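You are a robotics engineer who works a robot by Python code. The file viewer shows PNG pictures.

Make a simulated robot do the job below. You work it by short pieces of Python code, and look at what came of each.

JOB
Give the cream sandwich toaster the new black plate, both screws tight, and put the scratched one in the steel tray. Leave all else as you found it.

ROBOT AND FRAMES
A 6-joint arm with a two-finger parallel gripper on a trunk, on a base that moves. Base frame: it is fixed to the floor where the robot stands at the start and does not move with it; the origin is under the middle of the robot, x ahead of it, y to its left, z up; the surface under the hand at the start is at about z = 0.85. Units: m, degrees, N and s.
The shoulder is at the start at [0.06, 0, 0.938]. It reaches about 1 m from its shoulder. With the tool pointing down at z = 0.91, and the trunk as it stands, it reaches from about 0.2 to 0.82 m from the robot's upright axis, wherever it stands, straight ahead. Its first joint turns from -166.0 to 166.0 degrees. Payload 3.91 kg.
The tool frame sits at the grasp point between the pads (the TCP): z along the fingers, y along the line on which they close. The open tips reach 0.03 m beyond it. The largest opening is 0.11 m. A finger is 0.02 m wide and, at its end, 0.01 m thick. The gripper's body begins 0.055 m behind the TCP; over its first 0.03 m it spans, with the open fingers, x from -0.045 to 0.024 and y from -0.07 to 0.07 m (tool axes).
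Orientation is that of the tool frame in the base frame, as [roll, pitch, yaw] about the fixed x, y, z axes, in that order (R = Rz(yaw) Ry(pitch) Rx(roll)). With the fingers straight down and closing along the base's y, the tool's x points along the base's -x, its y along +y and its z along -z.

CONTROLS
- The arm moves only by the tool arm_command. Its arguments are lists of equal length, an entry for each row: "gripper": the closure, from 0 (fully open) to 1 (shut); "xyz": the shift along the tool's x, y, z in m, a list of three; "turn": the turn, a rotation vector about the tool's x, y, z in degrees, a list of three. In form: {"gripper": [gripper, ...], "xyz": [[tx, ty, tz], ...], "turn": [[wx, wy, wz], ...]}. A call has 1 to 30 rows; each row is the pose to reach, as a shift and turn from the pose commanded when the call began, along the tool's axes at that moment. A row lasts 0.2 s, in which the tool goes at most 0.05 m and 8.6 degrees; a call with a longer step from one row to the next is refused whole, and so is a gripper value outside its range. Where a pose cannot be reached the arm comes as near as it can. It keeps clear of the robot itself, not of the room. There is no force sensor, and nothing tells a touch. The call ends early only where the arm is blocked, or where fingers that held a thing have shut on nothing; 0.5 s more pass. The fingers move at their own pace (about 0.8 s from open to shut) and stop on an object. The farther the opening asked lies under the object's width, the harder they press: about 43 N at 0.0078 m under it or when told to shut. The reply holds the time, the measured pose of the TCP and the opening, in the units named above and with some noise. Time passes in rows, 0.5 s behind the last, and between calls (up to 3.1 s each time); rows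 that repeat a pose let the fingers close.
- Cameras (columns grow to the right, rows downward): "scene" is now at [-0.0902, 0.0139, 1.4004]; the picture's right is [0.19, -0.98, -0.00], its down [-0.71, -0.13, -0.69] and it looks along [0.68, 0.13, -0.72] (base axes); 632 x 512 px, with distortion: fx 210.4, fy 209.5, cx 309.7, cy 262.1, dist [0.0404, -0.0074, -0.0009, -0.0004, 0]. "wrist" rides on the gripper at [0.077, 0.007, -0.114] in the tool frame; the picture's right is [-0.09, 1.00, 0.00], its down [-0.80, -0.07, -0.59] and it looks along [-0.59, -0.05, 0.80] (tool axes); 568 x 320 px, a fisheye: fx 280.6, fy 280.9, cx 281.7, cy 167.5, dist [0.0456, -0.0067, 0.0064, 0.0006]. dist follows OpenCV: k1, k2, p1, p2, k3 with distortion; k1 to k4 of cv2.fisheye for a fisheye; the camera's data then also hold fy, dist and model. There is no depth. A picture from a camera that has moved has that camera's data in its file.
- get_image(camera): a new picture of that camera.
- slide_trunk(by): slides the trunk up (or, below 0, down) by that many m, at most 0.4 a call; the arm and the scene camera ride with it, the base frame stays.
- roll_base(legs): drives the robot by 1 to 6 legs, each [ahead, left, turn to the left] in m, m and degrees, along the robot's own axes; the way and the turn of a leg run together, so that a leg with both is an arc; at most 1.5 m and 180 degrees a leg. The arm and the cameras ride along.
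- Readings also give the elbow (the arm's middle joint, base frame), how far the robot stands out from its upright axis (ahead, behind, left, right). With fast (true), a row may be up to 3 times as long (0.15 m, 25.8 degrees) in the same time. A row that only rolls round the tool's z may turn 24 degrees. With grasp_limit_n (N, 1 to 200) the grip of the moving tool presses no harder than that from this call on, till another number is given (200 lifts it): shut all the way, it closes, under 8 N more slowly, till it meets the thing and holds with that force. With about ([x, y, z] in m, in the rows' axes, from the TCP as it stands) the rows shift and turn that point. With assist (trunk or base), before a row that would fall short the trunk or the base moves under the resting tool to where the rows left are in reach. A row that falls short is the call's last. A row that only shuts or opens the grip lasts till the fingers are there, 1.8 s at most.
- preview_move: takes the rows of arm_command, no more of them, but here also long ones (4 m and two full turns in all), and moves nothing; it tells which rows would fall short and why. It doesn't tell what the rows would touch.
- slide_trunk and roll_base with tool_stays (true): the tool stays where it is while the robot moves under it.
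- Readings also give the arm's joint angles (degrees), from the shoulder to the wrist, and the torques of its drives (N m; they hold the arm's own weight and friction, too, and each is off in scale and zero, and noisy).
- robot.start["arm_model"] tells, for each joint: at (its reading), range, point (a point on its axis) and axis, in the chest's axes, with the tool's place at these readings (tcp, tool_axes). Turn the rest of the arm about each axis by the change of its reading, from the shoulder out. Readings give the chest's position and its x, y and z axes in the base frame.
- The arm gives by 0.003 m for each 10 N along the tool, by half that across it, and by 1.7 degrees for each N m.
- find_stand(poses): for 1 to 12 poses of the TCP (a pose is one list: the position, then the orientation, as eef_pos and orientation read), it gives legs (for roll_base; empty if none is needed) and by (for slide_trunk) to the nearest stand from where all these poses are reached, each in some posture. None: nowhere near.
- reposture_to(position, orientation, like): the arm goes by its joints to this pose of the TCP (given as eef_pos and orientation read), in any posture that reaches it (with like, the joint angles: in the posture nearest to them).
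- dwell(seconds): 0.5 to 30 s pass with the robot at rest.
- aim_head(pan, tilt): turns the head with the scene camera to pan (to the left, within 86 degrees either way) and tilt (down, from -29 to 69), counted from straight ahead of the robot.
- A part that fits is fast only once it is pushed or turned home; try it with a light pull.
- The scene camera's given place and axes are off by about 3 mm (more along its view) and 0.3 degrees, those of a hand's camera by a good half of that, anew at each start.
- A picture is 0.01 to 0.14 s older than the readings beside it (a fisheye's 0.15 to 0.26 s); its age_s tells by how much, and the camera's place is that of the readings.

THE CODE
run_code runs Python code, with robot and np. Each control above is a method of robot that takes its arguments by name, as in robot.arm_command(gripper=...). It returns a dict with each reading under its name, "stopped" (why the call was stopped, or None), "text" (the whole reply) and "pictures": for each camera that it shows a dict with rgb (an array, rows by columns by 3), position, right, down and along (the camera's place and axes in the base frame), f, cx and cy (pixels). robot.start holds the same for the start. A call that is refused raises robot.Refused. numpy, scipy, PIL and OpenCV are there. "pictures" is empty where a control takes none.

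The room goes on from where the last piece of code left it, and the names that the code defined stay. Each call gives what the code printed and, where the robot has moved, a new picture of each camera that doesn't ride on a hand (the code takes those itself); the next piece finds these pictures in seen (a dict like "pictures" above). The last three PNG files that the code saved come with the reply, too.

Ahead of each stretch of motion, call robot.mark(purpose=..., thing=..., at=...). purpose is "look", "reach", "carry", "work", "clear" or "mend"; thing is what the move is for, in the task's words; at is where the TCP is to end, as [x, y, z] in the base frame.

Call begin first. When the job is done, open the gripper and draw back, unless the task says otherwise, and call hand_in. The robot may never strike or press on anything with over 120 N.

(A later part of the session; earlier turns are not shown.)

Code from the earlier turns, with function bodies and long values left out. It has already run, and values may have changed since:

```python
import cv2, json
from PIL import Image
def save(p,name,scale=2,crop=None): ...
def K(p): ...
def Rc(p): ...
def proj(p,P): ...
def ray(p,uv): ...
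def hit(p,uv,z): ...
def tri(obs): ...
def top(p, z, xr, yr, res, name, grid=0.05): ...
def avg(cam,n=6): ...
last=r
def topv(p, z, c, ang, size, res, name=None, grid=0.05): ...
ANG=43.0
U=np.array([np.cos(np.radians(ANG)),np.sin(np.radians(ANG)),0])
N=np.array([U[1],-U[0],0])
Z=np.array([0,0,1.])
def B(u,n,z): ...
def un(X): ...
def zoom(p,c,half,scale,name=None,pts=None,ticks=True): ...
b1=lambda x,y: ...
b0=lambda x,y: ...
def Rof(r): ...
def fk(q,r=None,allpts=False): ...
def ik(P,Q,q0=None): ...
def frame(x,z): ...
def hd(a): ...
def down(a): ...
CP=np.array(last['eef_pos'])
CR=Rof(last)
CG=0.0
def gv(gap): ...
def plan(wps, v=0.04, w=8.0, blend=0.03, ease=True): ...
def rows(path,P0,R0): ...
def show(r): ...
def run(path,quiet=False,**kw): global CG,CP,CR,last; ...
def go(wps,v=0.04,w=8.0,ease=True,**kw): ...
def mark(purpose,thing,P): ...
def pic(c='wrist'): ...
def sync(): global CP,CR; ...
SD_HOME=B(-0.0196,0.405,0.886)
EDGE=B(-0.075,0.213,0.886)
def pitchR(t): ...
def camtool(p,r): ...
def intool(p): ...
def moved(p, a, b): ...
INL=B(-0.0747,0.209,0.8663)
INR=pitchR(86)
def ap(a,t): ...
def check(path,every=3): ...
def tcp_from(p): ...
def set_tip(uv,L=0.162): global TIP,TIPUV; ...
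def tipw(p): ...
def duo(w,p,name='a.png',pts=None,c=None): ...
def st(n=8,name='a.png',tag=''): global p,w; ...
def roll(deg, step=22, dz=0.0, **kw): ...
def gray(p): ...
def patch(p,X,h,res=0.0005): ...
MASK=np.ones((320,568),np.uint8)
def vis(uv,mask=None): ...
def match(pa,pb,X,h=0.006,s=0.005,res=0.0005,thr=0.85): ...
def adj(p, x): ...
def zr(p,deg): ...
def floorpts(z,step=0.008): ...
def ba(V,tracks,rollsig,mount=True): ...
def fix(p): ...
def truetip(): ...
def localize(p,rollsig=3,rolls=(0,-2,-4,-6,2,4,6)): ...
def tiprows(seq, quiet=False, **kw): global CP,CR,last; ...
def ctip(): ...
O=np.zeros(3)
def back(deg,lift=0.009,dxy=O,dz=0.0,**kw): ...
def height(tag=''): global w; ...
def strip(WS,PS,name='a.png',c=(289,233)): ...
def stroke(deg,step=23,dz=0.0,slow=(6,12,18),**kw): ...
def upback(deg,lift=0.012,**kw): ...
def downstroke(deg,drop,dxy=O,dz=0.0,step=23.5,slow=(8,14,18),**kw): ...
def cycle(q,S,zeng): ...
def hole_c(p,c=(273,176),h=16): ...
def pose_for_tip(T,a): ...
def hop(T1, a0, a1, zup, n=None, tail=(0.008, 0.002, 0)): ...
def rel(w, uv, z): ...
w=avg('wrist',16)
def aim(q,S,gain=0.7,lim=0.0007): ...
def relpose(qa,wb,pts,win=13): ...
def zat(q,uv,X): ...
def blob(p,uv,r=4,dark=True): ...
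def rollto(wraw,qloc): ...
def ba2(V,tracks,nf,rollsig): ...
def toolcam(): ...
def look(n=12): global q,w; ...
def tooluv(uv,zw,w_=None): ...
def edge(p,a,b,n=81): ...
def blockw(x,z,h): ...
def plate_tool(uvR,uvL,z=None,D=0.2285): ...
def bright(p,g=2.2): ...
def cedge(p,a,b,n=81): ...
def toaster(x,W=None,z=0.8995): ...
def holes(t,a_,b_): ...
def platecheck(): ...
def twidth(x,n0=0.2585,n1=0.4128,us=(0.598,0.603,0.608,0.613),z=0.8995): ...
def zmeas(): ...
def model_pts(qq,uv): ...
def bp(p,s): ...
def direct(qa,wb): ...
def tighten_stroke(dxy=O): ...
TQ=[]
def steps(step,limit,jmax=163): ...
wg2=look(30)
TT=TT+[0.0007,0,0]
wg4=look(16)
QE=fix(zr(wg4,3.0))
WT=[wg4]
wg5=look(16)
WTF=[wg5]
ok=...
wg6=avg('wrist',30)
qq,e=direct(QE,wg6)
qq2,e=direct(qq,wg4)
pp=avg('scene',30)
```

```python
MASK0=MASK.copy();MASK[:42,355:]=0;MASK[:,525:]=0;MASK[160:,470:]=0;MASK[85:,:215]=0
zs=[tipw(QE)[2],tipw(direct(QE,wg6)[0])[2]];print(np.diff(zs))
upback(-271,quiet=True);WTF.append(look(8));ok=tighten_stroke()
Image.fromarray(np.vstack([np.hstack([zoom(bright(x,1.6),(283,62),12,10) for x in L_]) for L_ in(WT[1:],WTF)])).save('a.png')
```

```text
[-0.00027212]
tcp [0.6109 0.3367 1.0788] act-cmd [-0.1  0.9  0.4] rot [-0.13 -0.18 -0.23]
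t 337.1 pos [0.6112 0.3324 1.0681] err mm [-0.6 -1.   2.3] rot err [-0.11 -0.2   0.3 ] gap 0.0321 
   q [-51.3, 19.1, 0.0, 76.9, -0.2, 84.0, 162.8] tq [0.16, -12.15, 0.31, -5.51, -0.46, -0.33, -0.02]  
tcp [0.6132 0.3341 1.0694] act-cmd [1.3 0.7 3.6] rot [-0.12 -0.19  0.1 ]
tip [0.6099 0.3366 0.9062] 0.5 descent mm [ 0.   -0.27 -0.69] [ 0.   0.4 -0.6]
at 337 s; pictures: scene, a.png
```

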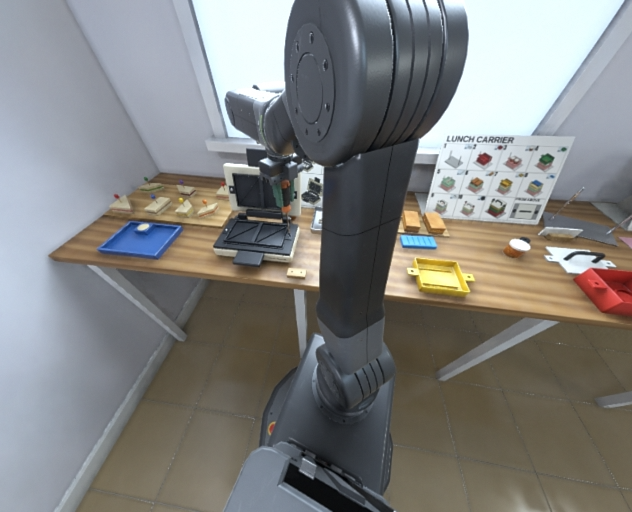

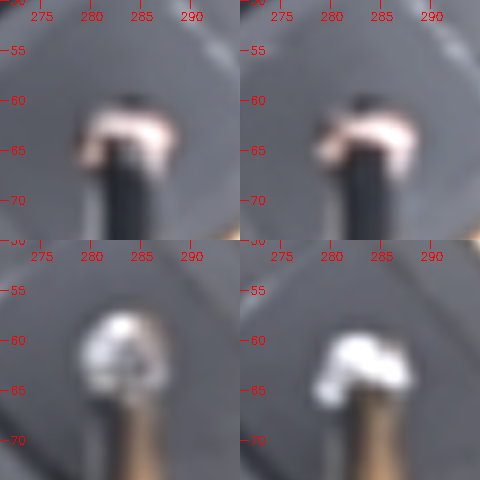

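```python
for k in range(3):
    upback(-271,quiet=True);WTF.append(look(8));tighten_stroke(CR@np.array([-0.0002,0,0]) if k==0 else O)
    if not(-0.0013<zs[-1]-zs[-2]<0.0001) or abs(last['joint torques'][6])>0.25: break
Image.fromarray(np.vstack([np.hstack([zoom(bright(x,1.6),(283,62),12,10) for x in L_]) for L_ in(WT[1:],WTF)])).save('a.png')
```

```text
tcp [0.6103 0.3365 1.0785] act-cmd [-0.8  0.6  0.7] rot [-0.02 -0.11 -0.15]
t 344.5 pos [0.6104 0.3315 1.0678] err mm [-1.5 -1.8  2.6] rot err [-0.22 -0.03 -0.  ] gap 0.0321 
   q [-51.2, 19.0, 0.0, 77.1, -0.2, 83.7, 163.0] tq [-0.79, -12.39, 0.21, -5.08, -0.5, -0.04, -0.02]  
tcp [0.6114 0.3341 1.0674] act-cmd [-0.5  0.9  2.2] rot [-0.19 -0.07 -0.25]
tip [0.6098 0.3367 0.9055] 0.43 descent mm [ 0.   -0.27 -0.69 -1.4 ] [ 0.   0.4 -0.6 -1.3]
tcp [0.6123 0.3367 1.0786] act-cmd [1.1 1.1 1.3] rot [-0.03 -0.26 -0.18]
t 352.0 pos [0.6112 0.3334 1.0675] err mm [-0.7  0.2  2.9] rot err [ 0.03 -0.22  0.  ] gap 0.0321 
   q [-51.2, 19.3, 0.0, 76.8, -0.1, 84.0, 162.9] tq [-0.35, -12.17, 0.31, -5.41, -0.47, -0.25, -0.04]  
tcp [0.6135 0.3349 1.068 ] act-cmd [1.5 1.7 3.4] rot [ 0.11 -0.2  -0.13]
tip [0.61   0.3366 0.9047] 0.37 descent mm [ 0.   -0.27 -0.69 -1.4  -2.19] [ 0.   0.4 -0.6 -1.3 -1.6]
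tcp [0.6118 0.3376 1.0783] act-cmd [0.7 1.9 1.7] rot [ 0.18 -0.27 -0.29]
t 359.2 pos [0.6118 0.3335 1.0675] err mm [-0.1  0.2  3.5] rot err [-0.02 -0.14  0.  ] gap 0.0321 
   q [-51.1, 19.2, 0.0, 77.1, -0.1, 83.8, 162.9] tq [-0.16, -12.53, 0.32, -5.26, -0.5, -0.38, -0.01]  
tcp [0.6116 0.3335 1.0665] act-cmd [-0.3  0.3  2.5] rot [ 0.03 -0.06 -0.19]
tip [0.6098 0.3366 0.9043] 0.47 descent mm [ 0.   -0.27 -0.69 -1.4  -2.19 -2.6 ] [ 0.   0.4 -0.6 -1.3 -1.6 -2.5]
at 359 s; pictures: scene, a.png
```

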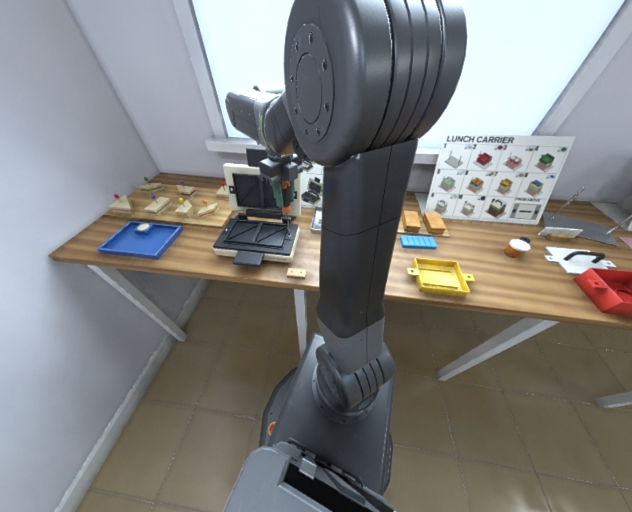

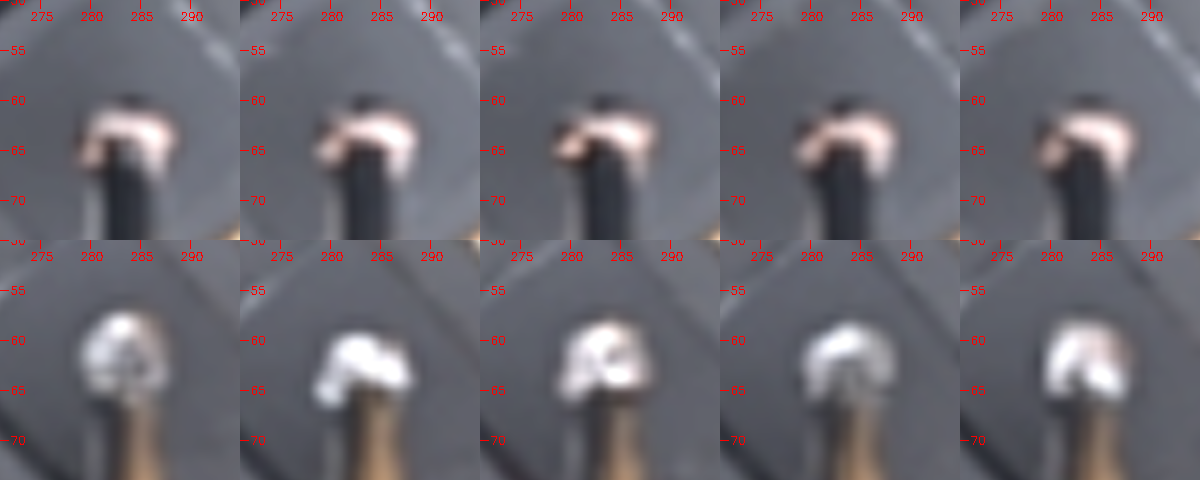

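```python
upback(-271,quiet=True);WTF.append(look(8))
D=-0.0115*Z
tiprows([(D+0.006*Z,0),(D+0.003*Z,0),(D,0),(D-0.0003*Z,8),(D-0.001*Z,22),(D-0.002*Z,40),(D-0.0025*Z,62),(D-0.003*Z,84),(D-0.003*Z,104),(D-0.003*Z,112)])
TQL=TQ;TQ=[]
print(steps(17,0.17));look(8);duo(bright(w,1.6),avg('scene',8))
```

```text
tcp [0.6112 0.3358 1.0763] act-cmd [-0.   0.2  0.2] rot [-0.29 -0.05 -0.26]
t 365.1 pos [0.6073 0.3325 1.0668] err mm [-1.2 -1.8  5.3] rot err [-0.78 -0.08 -0.1 ] gap 0.0321 
   q [-51.0, 18.8, 0.0, 77.7, -0.4, 83.1, 3.8] tq [-0.02, -10.23, 0.29, -3.55, -0.19, 0.25, -0.1]  
20.4 tq 0.02 z 1.0658 -10.43
37.3 tq 0.06 z 1.0654 -10.65
54.3 tq 0.08 z 1.0659 -10.55
71.0 tq 0.14 z 1.0652 -11.11
88.0 tq 0.3 z 1.0657 -10.68
True
tcp [0.6105 0.3328 1.0672] act-cmd [0.5 0.5 5.9] rot [-0.42  0.12  0.67]
at 368 s; pictures: scene, a.png
```

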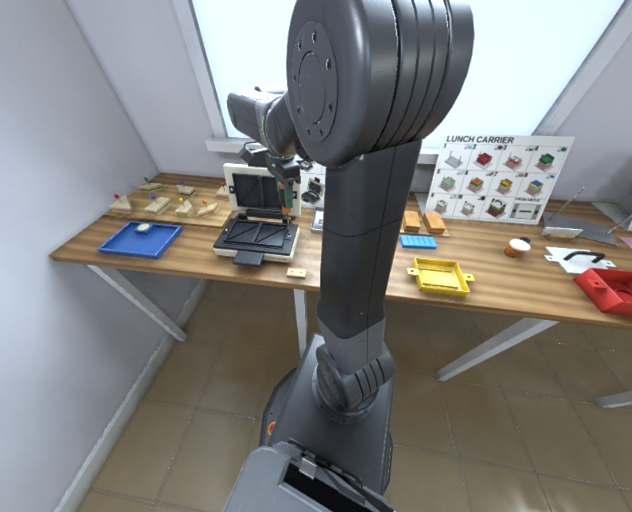

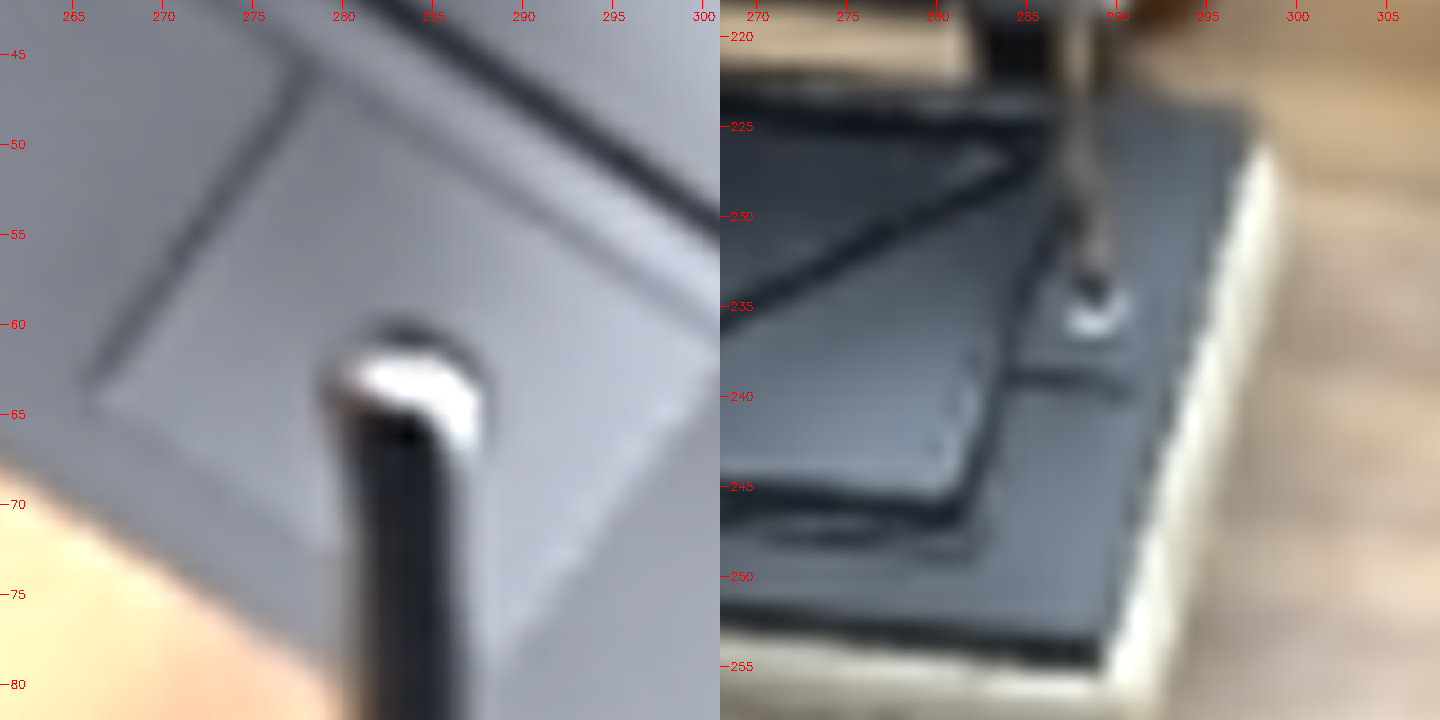

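```python
import inspect
print(CP, un(CP), CG)
print(last['joint torques'], {k:v for k,v in last.items() if k not in ('pictures','text')})
```

```text
[0.6727158  0.17300186 1.06131425] [0.61   0.3323 1.0613] 1.0
[0.05, -10.68, 0.26, -3.28, -0.15, 0.26, 0.25] {'stopped': None, 'time_s': 368.3, 'eef_pos': [0.6723, 0.1721, 1.0665], 'orientation': [179.6, 0.1, 82.8], 'finger_gap': 0.0321, 'joint angles': [-51.0, 18.7, 0.0, 77.7, 0.0, 83.1, 88.0], 'joint torques': [0.05, -10.68, 0.26, -3.28, -0.15, 0.26, 0.25], 'elbow': [0.3337, 0.293, 1.3627], "joints allow a turn about the tool's z of": [80.0, -260.0], 'trunk travel left (down, up)': [-0.353, 0.187], 'robot x, y, heading': [0.2165, 0.3608, -60.1], 'stands out': [0.443, 0.28, 0.393, 0.28], 'chest position': [0.2135, 0.3602, 0.9373], 'chest axes': [[0.4958, -0.8684, 0.0], [0.8684, 0.4958, -0.0007], [0.0006, 0.0003, 1.0]], 'head pan, tilt': [21.9, 48.0]}
at 368 s; pictures: none, as the robot has not moved
```

```python
mark('work','right screw',CP)
for i in range(5):
    r=tiprows([(-Z*0.0003,8)],quiet=True)
    tq=r['joint torques'][6]+0.05
    print(r['joint angles'][6],round(tq,2),r['eef_pos'],r['finger_gap'],r['joint torques'])
    if tq>=0.51: break
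look(3);save(w,'w.png')
```

```text
95.8 0.4 [0.6715, 0.1727, 1.0656] 0.0321 [-0.67, -10.39, 0.25, -3.75, -0.03, 0.22, 0.35]
104.4 0.5 [0.6701, 0.1736, 1.0665] 0.0321 [-0.41, -10.83, 0.17, -3.33, 0.09, 0.19, 0.45]
112.2 0.55 [0.6706, 0.1737, 1.0665] 0.0321 [-0.48, -10.38, 0.26, -3.65, -0.01, 0.18, 0.5]
tcp [0.6113 0.3308 1.0661] act-cmd [ 0.6 -1.5  5.7] rot [-0.58 -0.2   0.91]
at 370 s; pictures: scene, w.png
```

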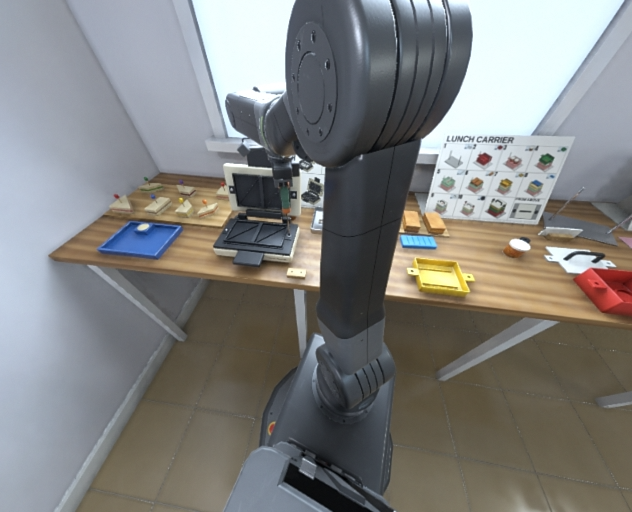

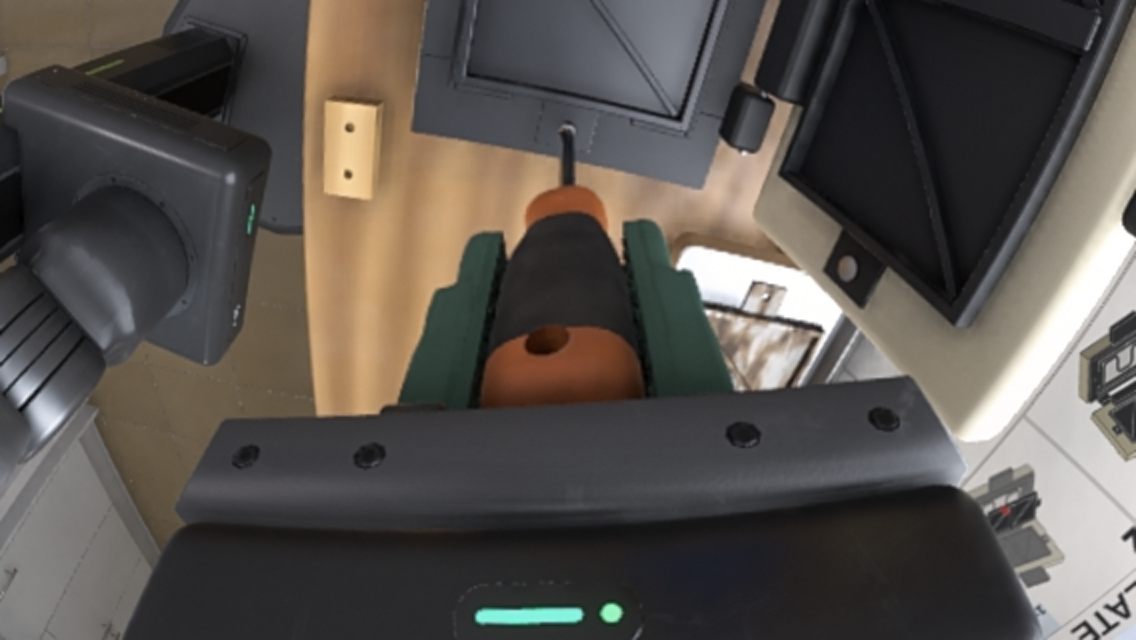

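```python
a_now=np.degrees(np.arctan2(CR[:,0]@U,CR[:,0]@N));print(a_now,un(ctip()),TT)
print(un(INL),un(EDGE),un(SD_HOME))
T0=ctip()
wps=[pose_for_tip(T0+0.006*Z,a_now+1.5)+(None,),pose_for_tip(T0+0.022*Z,a_now+1.5)+(None,),
 (B(0.60,0.33,1.108),down(a_now-6),None),
 (B(0.35,0.31,1.11),ap(50,20),None),(B(0.1,0.25,1.04),ap(14,50),None),(B(-0.07,0.208,0.92),ap(0,82),None),(B(-0.0747,0.209,0.882),INR,None)]
path=plan(wps,v=[0.006,0.015,0.03,0.04,0.04,0.04,0.02],w=8.0)
print(len(path));check(path,2)
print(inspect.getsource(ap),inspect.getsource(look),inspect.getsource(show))
```

```text
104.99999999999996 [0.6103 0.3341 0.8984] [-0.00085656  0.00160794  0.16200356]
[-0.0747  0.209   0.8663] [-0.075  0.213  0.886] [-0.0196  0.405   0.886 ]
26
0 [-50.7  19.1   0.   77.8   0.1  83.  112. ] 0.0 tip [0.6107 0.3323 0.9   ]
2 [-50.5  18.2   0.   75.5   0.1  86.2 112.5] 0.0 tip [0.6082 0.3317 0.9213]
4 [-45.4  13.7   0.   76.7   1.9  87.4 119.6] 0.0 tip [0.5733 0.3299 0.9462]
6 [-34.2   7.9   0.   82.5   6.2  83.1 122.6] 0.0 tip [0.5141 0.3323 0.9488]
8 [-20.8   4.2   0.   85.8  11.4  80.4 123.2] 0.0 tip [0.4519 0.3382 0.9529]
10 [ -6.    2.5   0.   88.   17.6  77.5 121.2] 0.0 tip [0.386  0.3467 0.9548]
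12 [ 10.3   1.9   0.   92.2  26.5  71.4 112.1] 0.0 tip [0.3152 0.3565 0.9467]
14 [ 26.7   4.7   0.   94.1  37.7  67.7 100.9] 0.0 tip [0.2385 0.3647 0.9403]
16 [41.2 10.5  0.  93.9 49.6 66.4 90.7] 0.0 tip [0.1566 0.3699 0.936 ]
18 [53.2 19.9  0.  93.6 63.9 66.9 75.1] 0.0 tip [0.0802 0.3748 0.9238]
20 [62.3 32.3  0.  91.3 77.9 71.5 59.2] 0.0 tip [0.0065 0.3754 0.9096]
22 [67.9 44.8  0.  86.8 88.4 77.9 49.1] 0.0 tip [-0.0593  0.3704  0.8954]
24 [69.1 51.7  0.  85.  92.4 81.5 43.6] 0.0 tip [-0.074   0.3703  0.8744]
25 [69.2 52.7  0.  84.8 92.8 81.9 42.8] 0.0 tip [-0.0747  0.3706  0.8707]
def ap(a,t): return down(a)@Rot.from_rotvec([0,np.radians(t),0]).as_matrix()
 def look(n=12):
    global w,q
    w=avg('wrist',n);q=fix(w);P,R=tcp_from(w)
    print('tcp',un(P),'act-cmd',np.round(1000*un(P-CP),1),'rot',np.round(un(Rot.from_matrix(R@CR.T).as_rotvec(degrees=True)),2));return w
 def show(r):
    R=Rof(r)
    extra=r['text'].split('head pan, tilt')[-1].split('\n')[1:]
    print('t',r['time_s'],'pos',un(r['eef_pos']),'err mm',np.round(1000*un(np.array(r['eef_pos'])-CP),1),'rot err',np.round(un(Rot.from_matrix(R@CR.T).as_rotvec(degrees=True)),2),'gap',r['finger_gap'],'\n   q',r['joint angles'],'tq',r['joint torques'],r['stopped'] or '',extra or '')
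at 370 s; pictures: none, as the robot has not moved
```

```python
wps[-1]=(B(-0.0747,0.209,0.880),INR,None)
wps.append((B(-0.0747,0.209,0.8675),INR,None))
path=plan(wps,v=[0.006,0.015,0.03,0.04,0.04,0.04,0.02,0.006],w=8.0)
print(len(path))
mark('carry','screwdriver',B(-0.0747,0.209,0.866))
run(path)
look(4);save(w,'w.png')
```

```text
28
t 376.5 pos [-0.075   0.2093  0.867 ] err mm [-0.3  0.3 -0.5] rot err [-0.1 -0.  -0.1] gap 0.0325 
   q [69.2, 54.1, 0.0, 85.4, 93.2, 82.1, 40.4] tq [-0.39, -24.13, 0.22, -2.74, 0.77, 0.95, -0.03]  
tcp [-0.0742  0.21    0.8676] act-cmd [0.5 1.  0.1] rot [-0.04  0.16 -0.05]
at 376 s; pictures: scene, w.png
```

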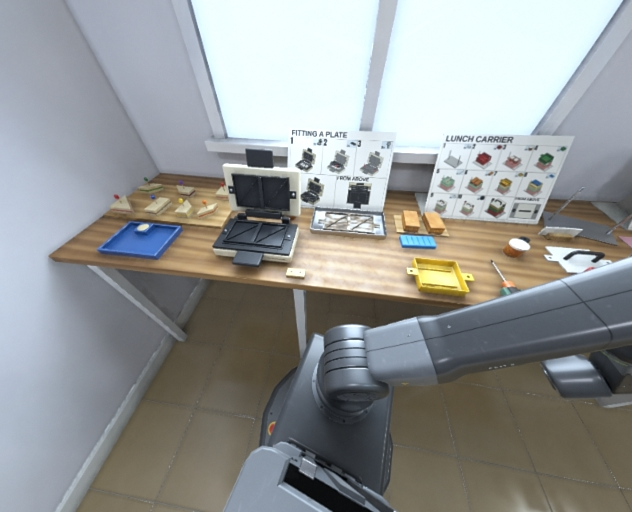

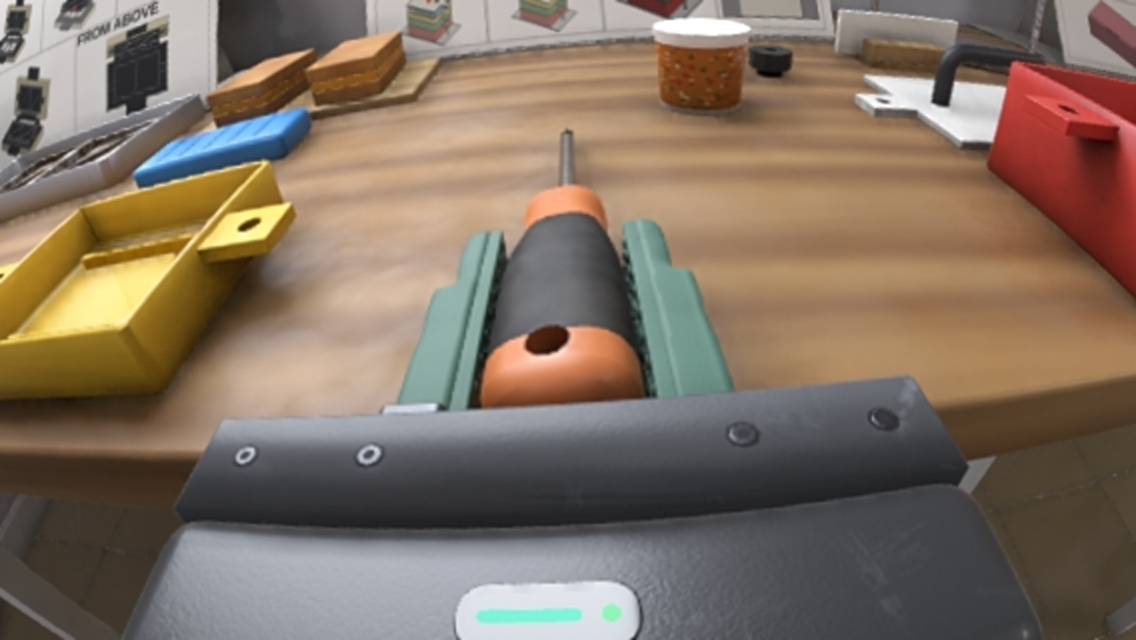

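```python
s=avg('scene',16)
from PIL import Image
im=Image.fromarray(np.clip(s['rgb'],0,255).astype(np.uint8)).crop((195,120,405,290))
im=im.resize((im.width*6,im.height*6),Image.LANCZOS)
a=(np.asarray(im)/255.)**0.7
Image.fromarray((a*255).astype(np.uint8)).save('z.png')
```

```text
at 376 s; pictures: z.png
```

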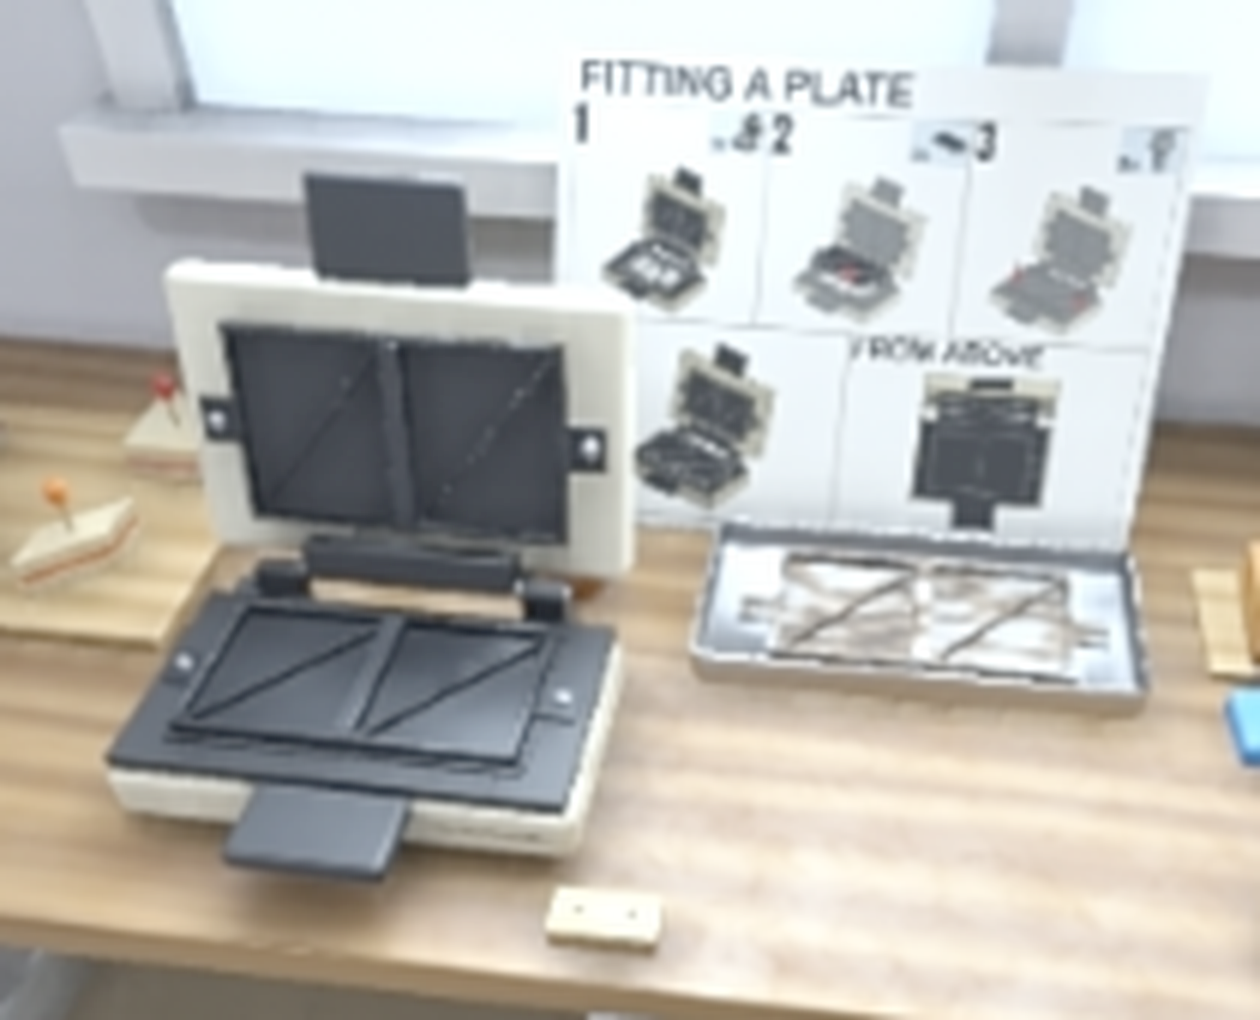

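```python
P=B(-0.0747,0.209,0.8660)
mark('carry','screwdriver',P)
run([(P,INR,1.0),(P,INR,gv(0.046))])
look(4);save(w,'w.png')
```

```text
t 377.5 pos [-0.0752  0.2097  0.8658] err mm [-0.5  0.7 -0.2] rot err [-0.1   0.05 -0.  ] gap 0.0462 
   q [69.2, 54.3, 0.0, 85.3, 93.2, 82.2, 40.4] tq [-0.21, -23.36, 0.33, -2.31, 0.75, 0.82, -0.09]  
tcp [-0.0739  0.2104  0.8666] act-cmd [0.8 1.4 0.6] rot [-0.09  0.11 -0.02]
at 378 s; pictures: scene, w.png
```

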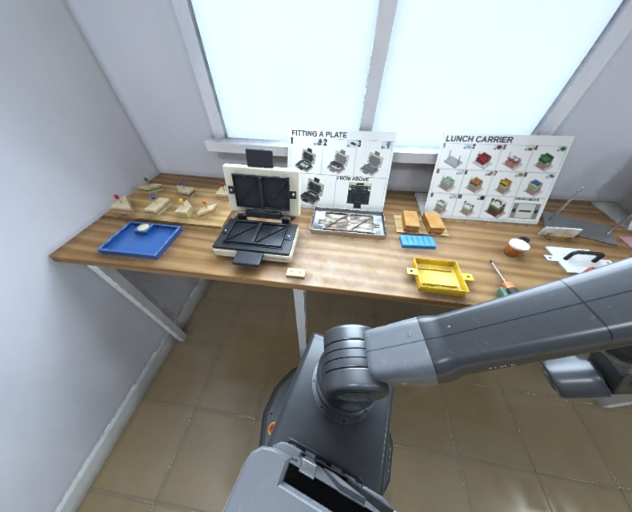

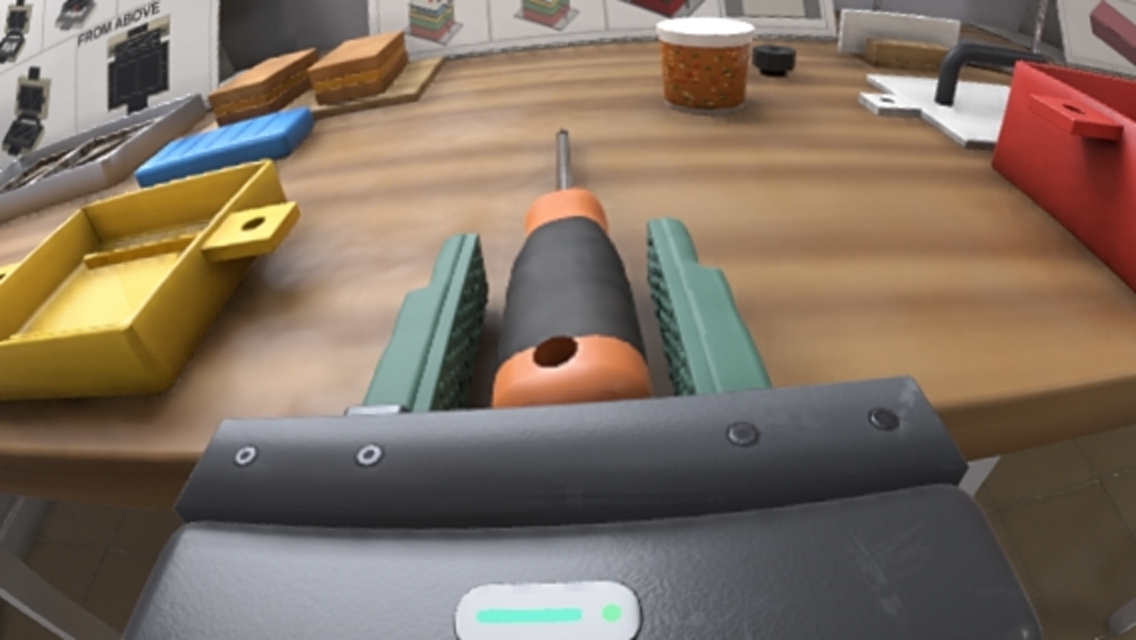

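```python
wps=[(B(-0.075,0.213-0.009*t/75,0.8585+0.03*np.cos(np.radians(t))+0.01*np.sin(np.radians(t))),pitchR(t),None) for t in (75,60,45,30,15)]+[(EDGE,down(0),None)]
path=plan(wps,v=0.03,w=8.0);check(path,3)
mark('reach','screwdriver',EDGE)
run(path)
look(4);save(w,'w.png')
```

```text
0 [69.1 53.2  0.  85.4 91.6 80.3 41.7] 0.0 tip [-0.0748  0.3691  0.8506]
3 [64.3 43.   0.  85.3 74.3 64.2 58.3] 0.0 tip [-0.075   0.3493  0.8064]
6 [54.7 36.9  0.  83.3 46.6 53.4 85.4] 0.0 tip [-0.075   0.3104  0.7621]
9 [ 44.6  36.8   0.   80.5  16.   55.3 113.8] 0.0 tip [-0.075   0.2545  0.7334]
12 [ 39.2  39.7   0.   77.7  -0.1  62.6 127.6] 0.0 tip [-0.075  0.213  0.724]
t 380.6 pos [-0.0748  0.2134  0.8859] err mm [ 0.2  0.4 -0.1] rot err [ 0.  -0.1  0. ] gap 0.0462 
   q [39.2, 39.6, 0.0, 77.8, -0.1, 62.4, 127.5] tq [-0.22, -22.42, 0.33, -5.23, -0.85, -0.16, -0.04]  
tcp [-0.0754  0.2152  0.8857] act-cmd [-0.4  2.2 -0.3] rot [-0.04 -0.07  0.03]
at 381 s; pictures: scene, w.png
```

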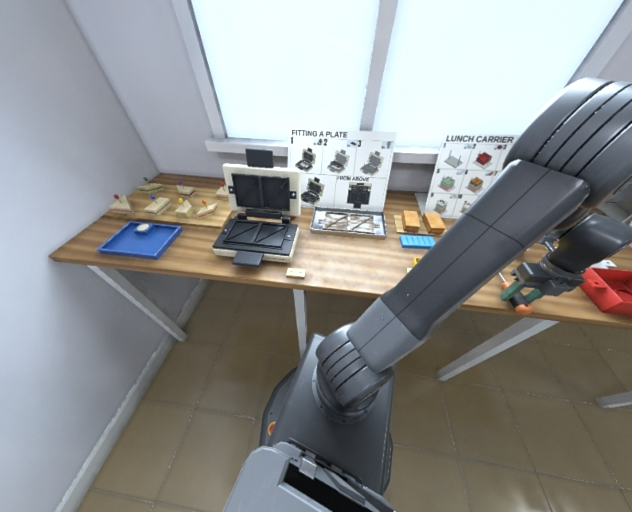

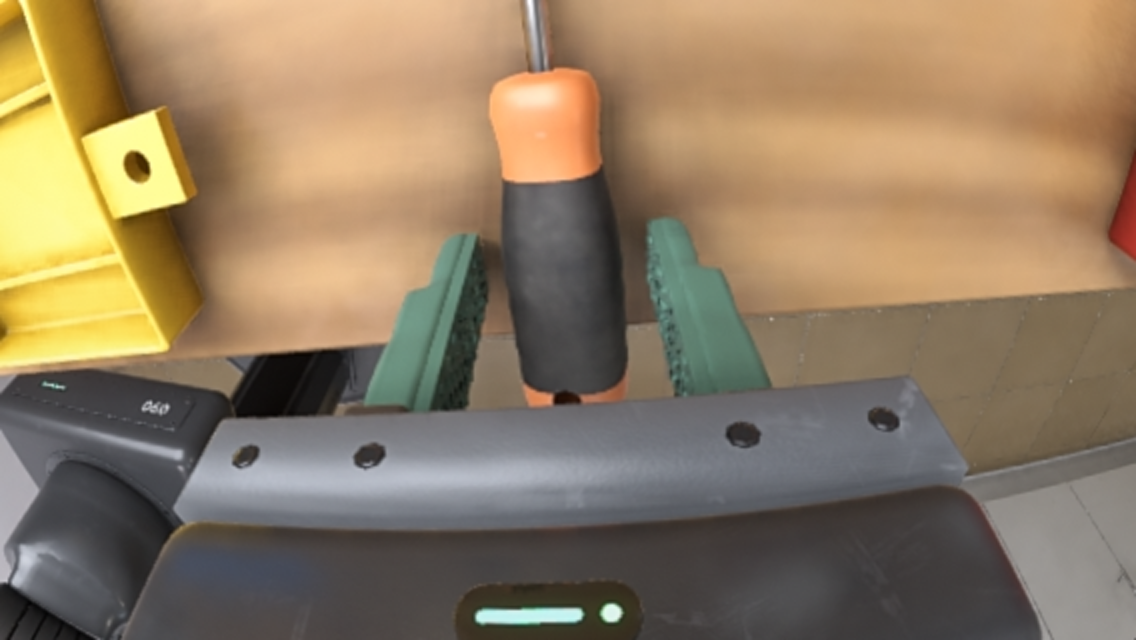

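```python
s0=robot.start['pictures']['scene']
print({k:v for k,v in s0.items() if k!='rgb'})
wps=[(B(-0.075,0.215,0.93),down(10),1.0),(B(-0.05,0.30,0.95),down(95),1.0),(B(-0.022,0.395,0.935),down(185),1.0),(SD_HOME+0.012*Z,down(191.2),1.0),(SD_HOME,down(191.2),1.0)]
```

```text
{'position': array([-0.0902,  0.0139,  1.4004]), 'right': array([ 0.1862, -0.9825, -0.0009]), 'down': array([-0.7076, -0.1335, -0.6938]), 'along': array([ 0.6816,  0.1298, -0.7201]), 'f': 210.4, 'cx': 309.7, 'cy': 262.1, 'fy': 209.5, 'dist': array([ 0.0404, -0.0074, -0.0009, -0.0004,  0.    ]), 'model': 'radial', 'age_s': 0.043}
at 381 s; pictures: none, as the robot has not moved
```

```python
c=B(-0.04,0.36,0.86)
s['rgb']=np.clip(s['rgb'],0,255).astype(np.uint8)
a0=topv(s0,0.864,c,ANG,(0.5,0.45),0.0008);a1=topv(s,0.864,c,ANG,(0.5,0.45),0.0008)
Image.fromarray(np.hstack([a0,a1])).save('z.png')
CGs=CG;CG=1.0
path=[(EDGE,down(0),1.0)]+plan(wps,v=[0.02,0.04,0.04,0.02,0.006],w=8.0);CG=CGs
print(len(path));check(path,3)
```

```text
31
0 [ 39.3  39.7   0.   77.6  -0.   62.6 127.4] 0.0 tip [-0.075  0.213  0.724]
3 [ 39.   37.2   0.   75.1  -0.   67.6 118. ] 0.0 tip [-0.0746  0.2161  0.7606]
6 [36.8 37.1  0.  73.  -0.  69.8 97.5] 0.0 tip [-0.0684  0.2374  0.7733]
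9 [34.5 37.7  0.  71.1 -0.  71.2 75.9] 0.0 tip [-0.0614  0.2614  0.7789]
12 [32.1 38.4  0.  68.9 -0.  72.7 54.2] 0.0 tip [-0.0543  0.2854  0.7846]
15 [29.9 39.5  0.  66.7 -0.  73.8 32.5] 0.0 tip [-0.0471  0.3099  0.7864]
18 [27.6 41.1  0.  64.6 -0.  74.3 10.7] 0.0 tip [-0.0396  0.3352  0.7824]
21 [ 25.5  42.8   0.   62.3  -0.   74.9 -11.1] 0.0 tip [-0.0322  0.3606  0.7784]
24 [ 23.4  44.7   0.   59.6  -0.   75.7 -33. ] 0.0 tip [-0.0247  0.3859  0.7744]
27 [ 22.1  47.9   0.   59.8  -0.   72.3 -45.6] 0.0 tip [-0.0199  0.4036  0.7397]
30 [ 22.   48.9   0.   60.5  -0.   70.5 -46.4] 0.0 tip [-0.0196  0.405   0.724 ]
at 381 s; pictures: z.png
```

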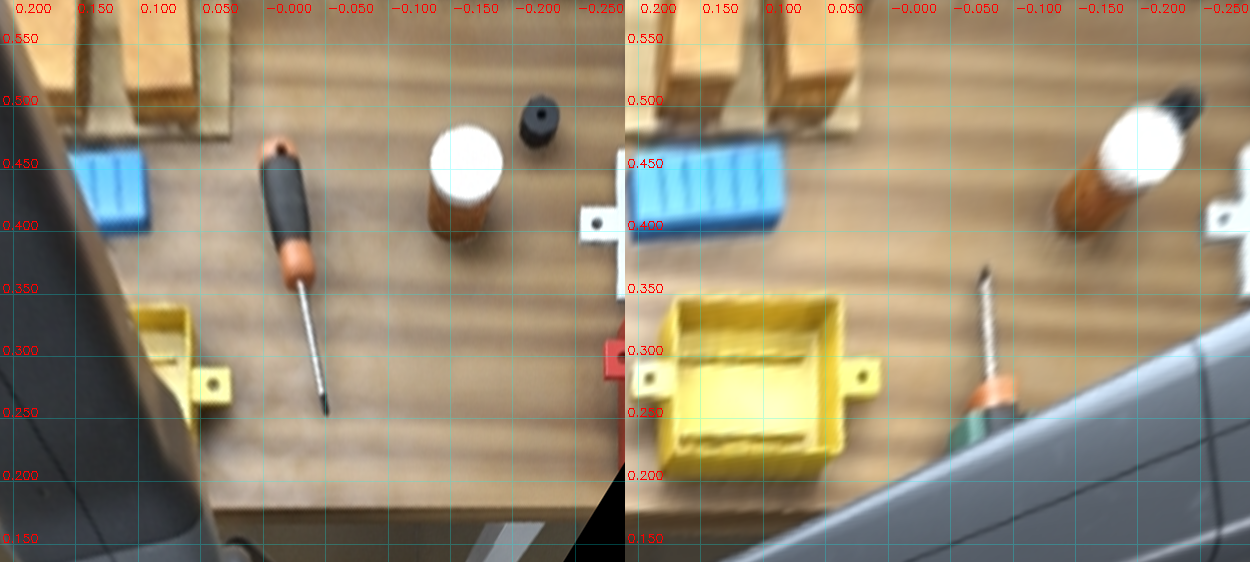

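```python
mark('reach','screwdriver',EDGE)
r=run([(EDGE,down(0),1.0)])
assert 0.024<r['finger_gap']<0.036
mark('carry','screwdriver',SD_HOME)
run(plan(wps,v=[0.02,0.04,0.04,0.02,0.006],w=8.0))
look(4);save(w,'w.png')
```

```text
t 381.6 pos [-0.0756  0.2124  0.8837] err mm [-0.6 -0.6 -2.3] rot err [ 0.1  0.1 -0. ] gap 0.0323 
   q [39.3, 39.6, 0.0, 77.6, -0.1, 62.8, 127.4] tq [-0.47, -21.93, 0.2, -5.61, -1.0, -0.01, 0.0]  
t 388.5 pos [-0.0203  0.4044  0.8863] err mm [-0.7 -0.6  0.3] rot err [ 0.02  0.1  -0.  ] gap 0.0323 
   q [21.9, 48.8, 0.0, 60.6, 0.1, 70.6, -46.4] tq [0.47, -26.32, 0.41, -5.56, -1.03, 0.0, -0.09]  
tcp [-0.0199  0.4059  0.8858] act-cmd [-0.3  0.9 -0.2] rot [ 0.01  0.1  -0.14]
at 389 s; pictures: scene, w.png
```

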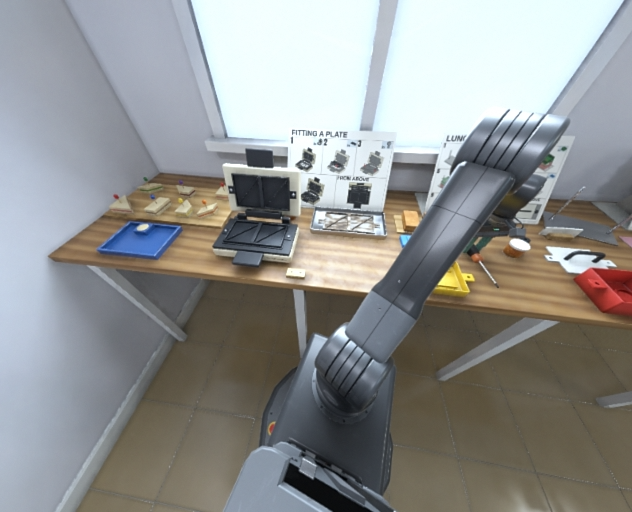

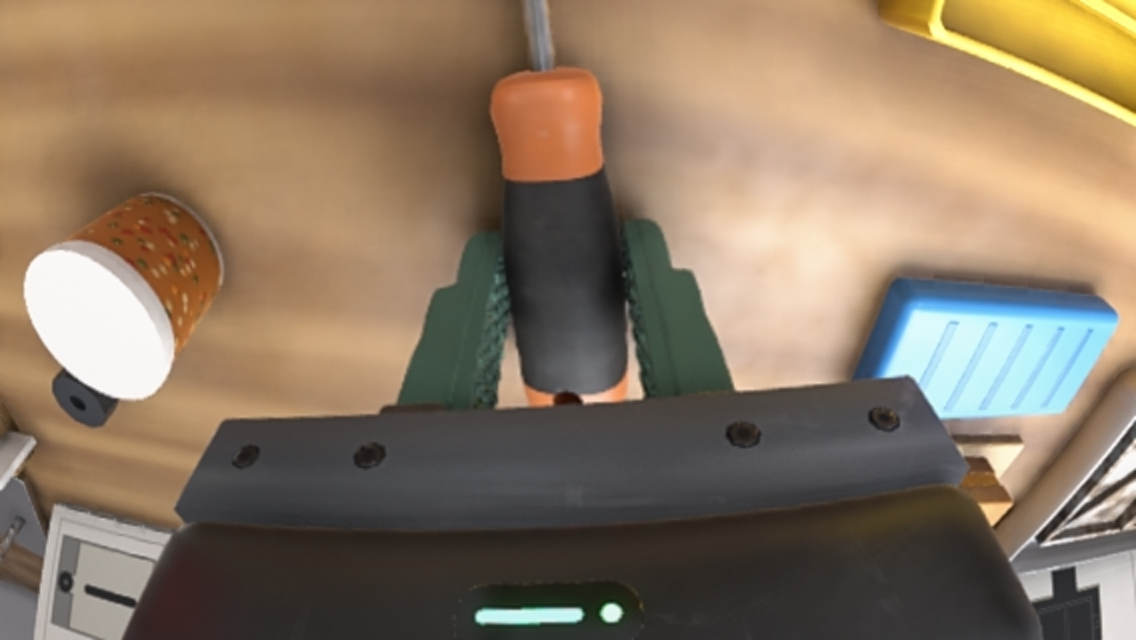

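```python
END=B(-0.03,0.33,1.07)
mark('clear','screwdriver',END)
g=gv(0.058);CGs=CG;CG=g
path=[(SD_HOME,down(191.2),g)]+plan([(SD_HOME+0.05*Z,None,g),(END,None,0.0)],v=[0.02,0.035]);CG=CGs
run(path)
look(4);save(w,'w.png')
s=avg('scene',8);s['rgb']=np.clip(s['rgb'],0,255).astype(np.uint8)
c=B(0.25,0.42,0.86)
a0=topv(s0,0.856,c,ANG,(2.2,0.62),0.0015,grid=0.1);a1=topv(s,0.856,c,ANG,(2.2,0.62),0.0015,grid=0.1)
Image.fromarray(np.vstack([a0,a1])).save('z.png')
```

```text
t 391.4 pos [-0.0308  0.3292  1.0685] err mm [-0.8 -0.8 -1.5] rot err [-0.26  0.25  0.1 ] gap 0.1094 
   q [27.4, 34.9, 0.0, 54.0, 0.3, 90.9, -51.9] tq [-0.72, -21.54, 0.25, -7.4, -1.09, 0.01, 0.0]  
tcp [-0.03    0.3304  1.0688] act-cmd [ 0.   0.4 -1.2] rot [-0.37  0.2  -0.05]
at 391 s; pictures: scene, w.png, z.png
```

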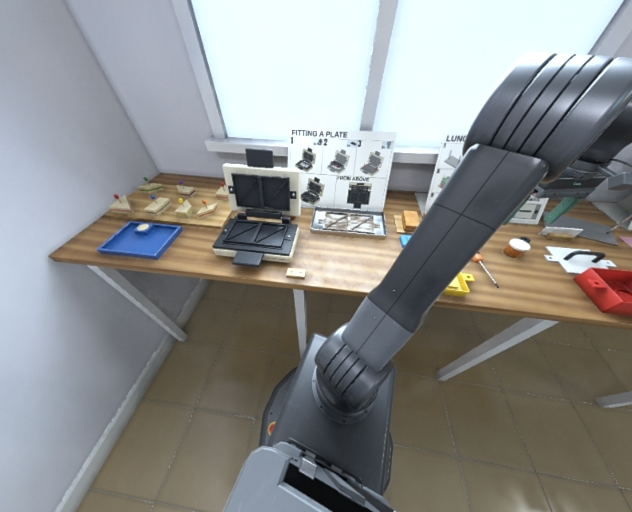

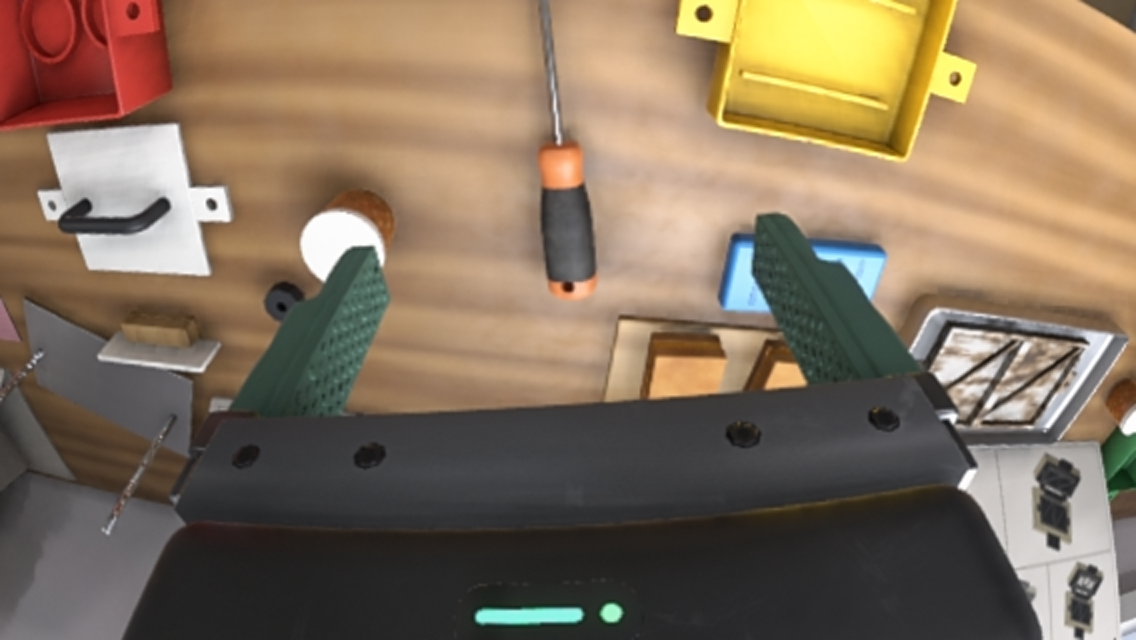

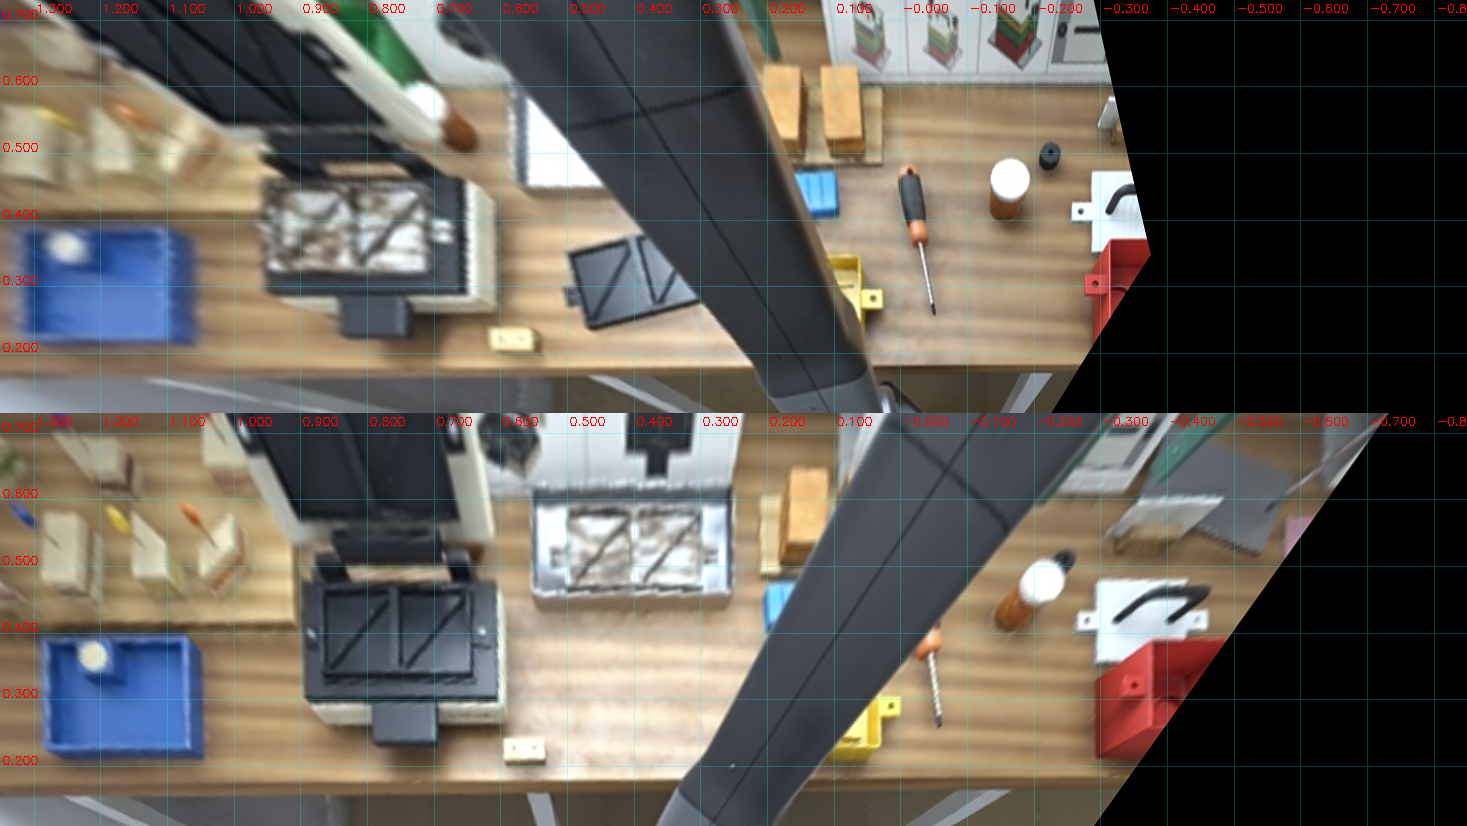

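Request:
hand_in()

```text
Handed in.
```

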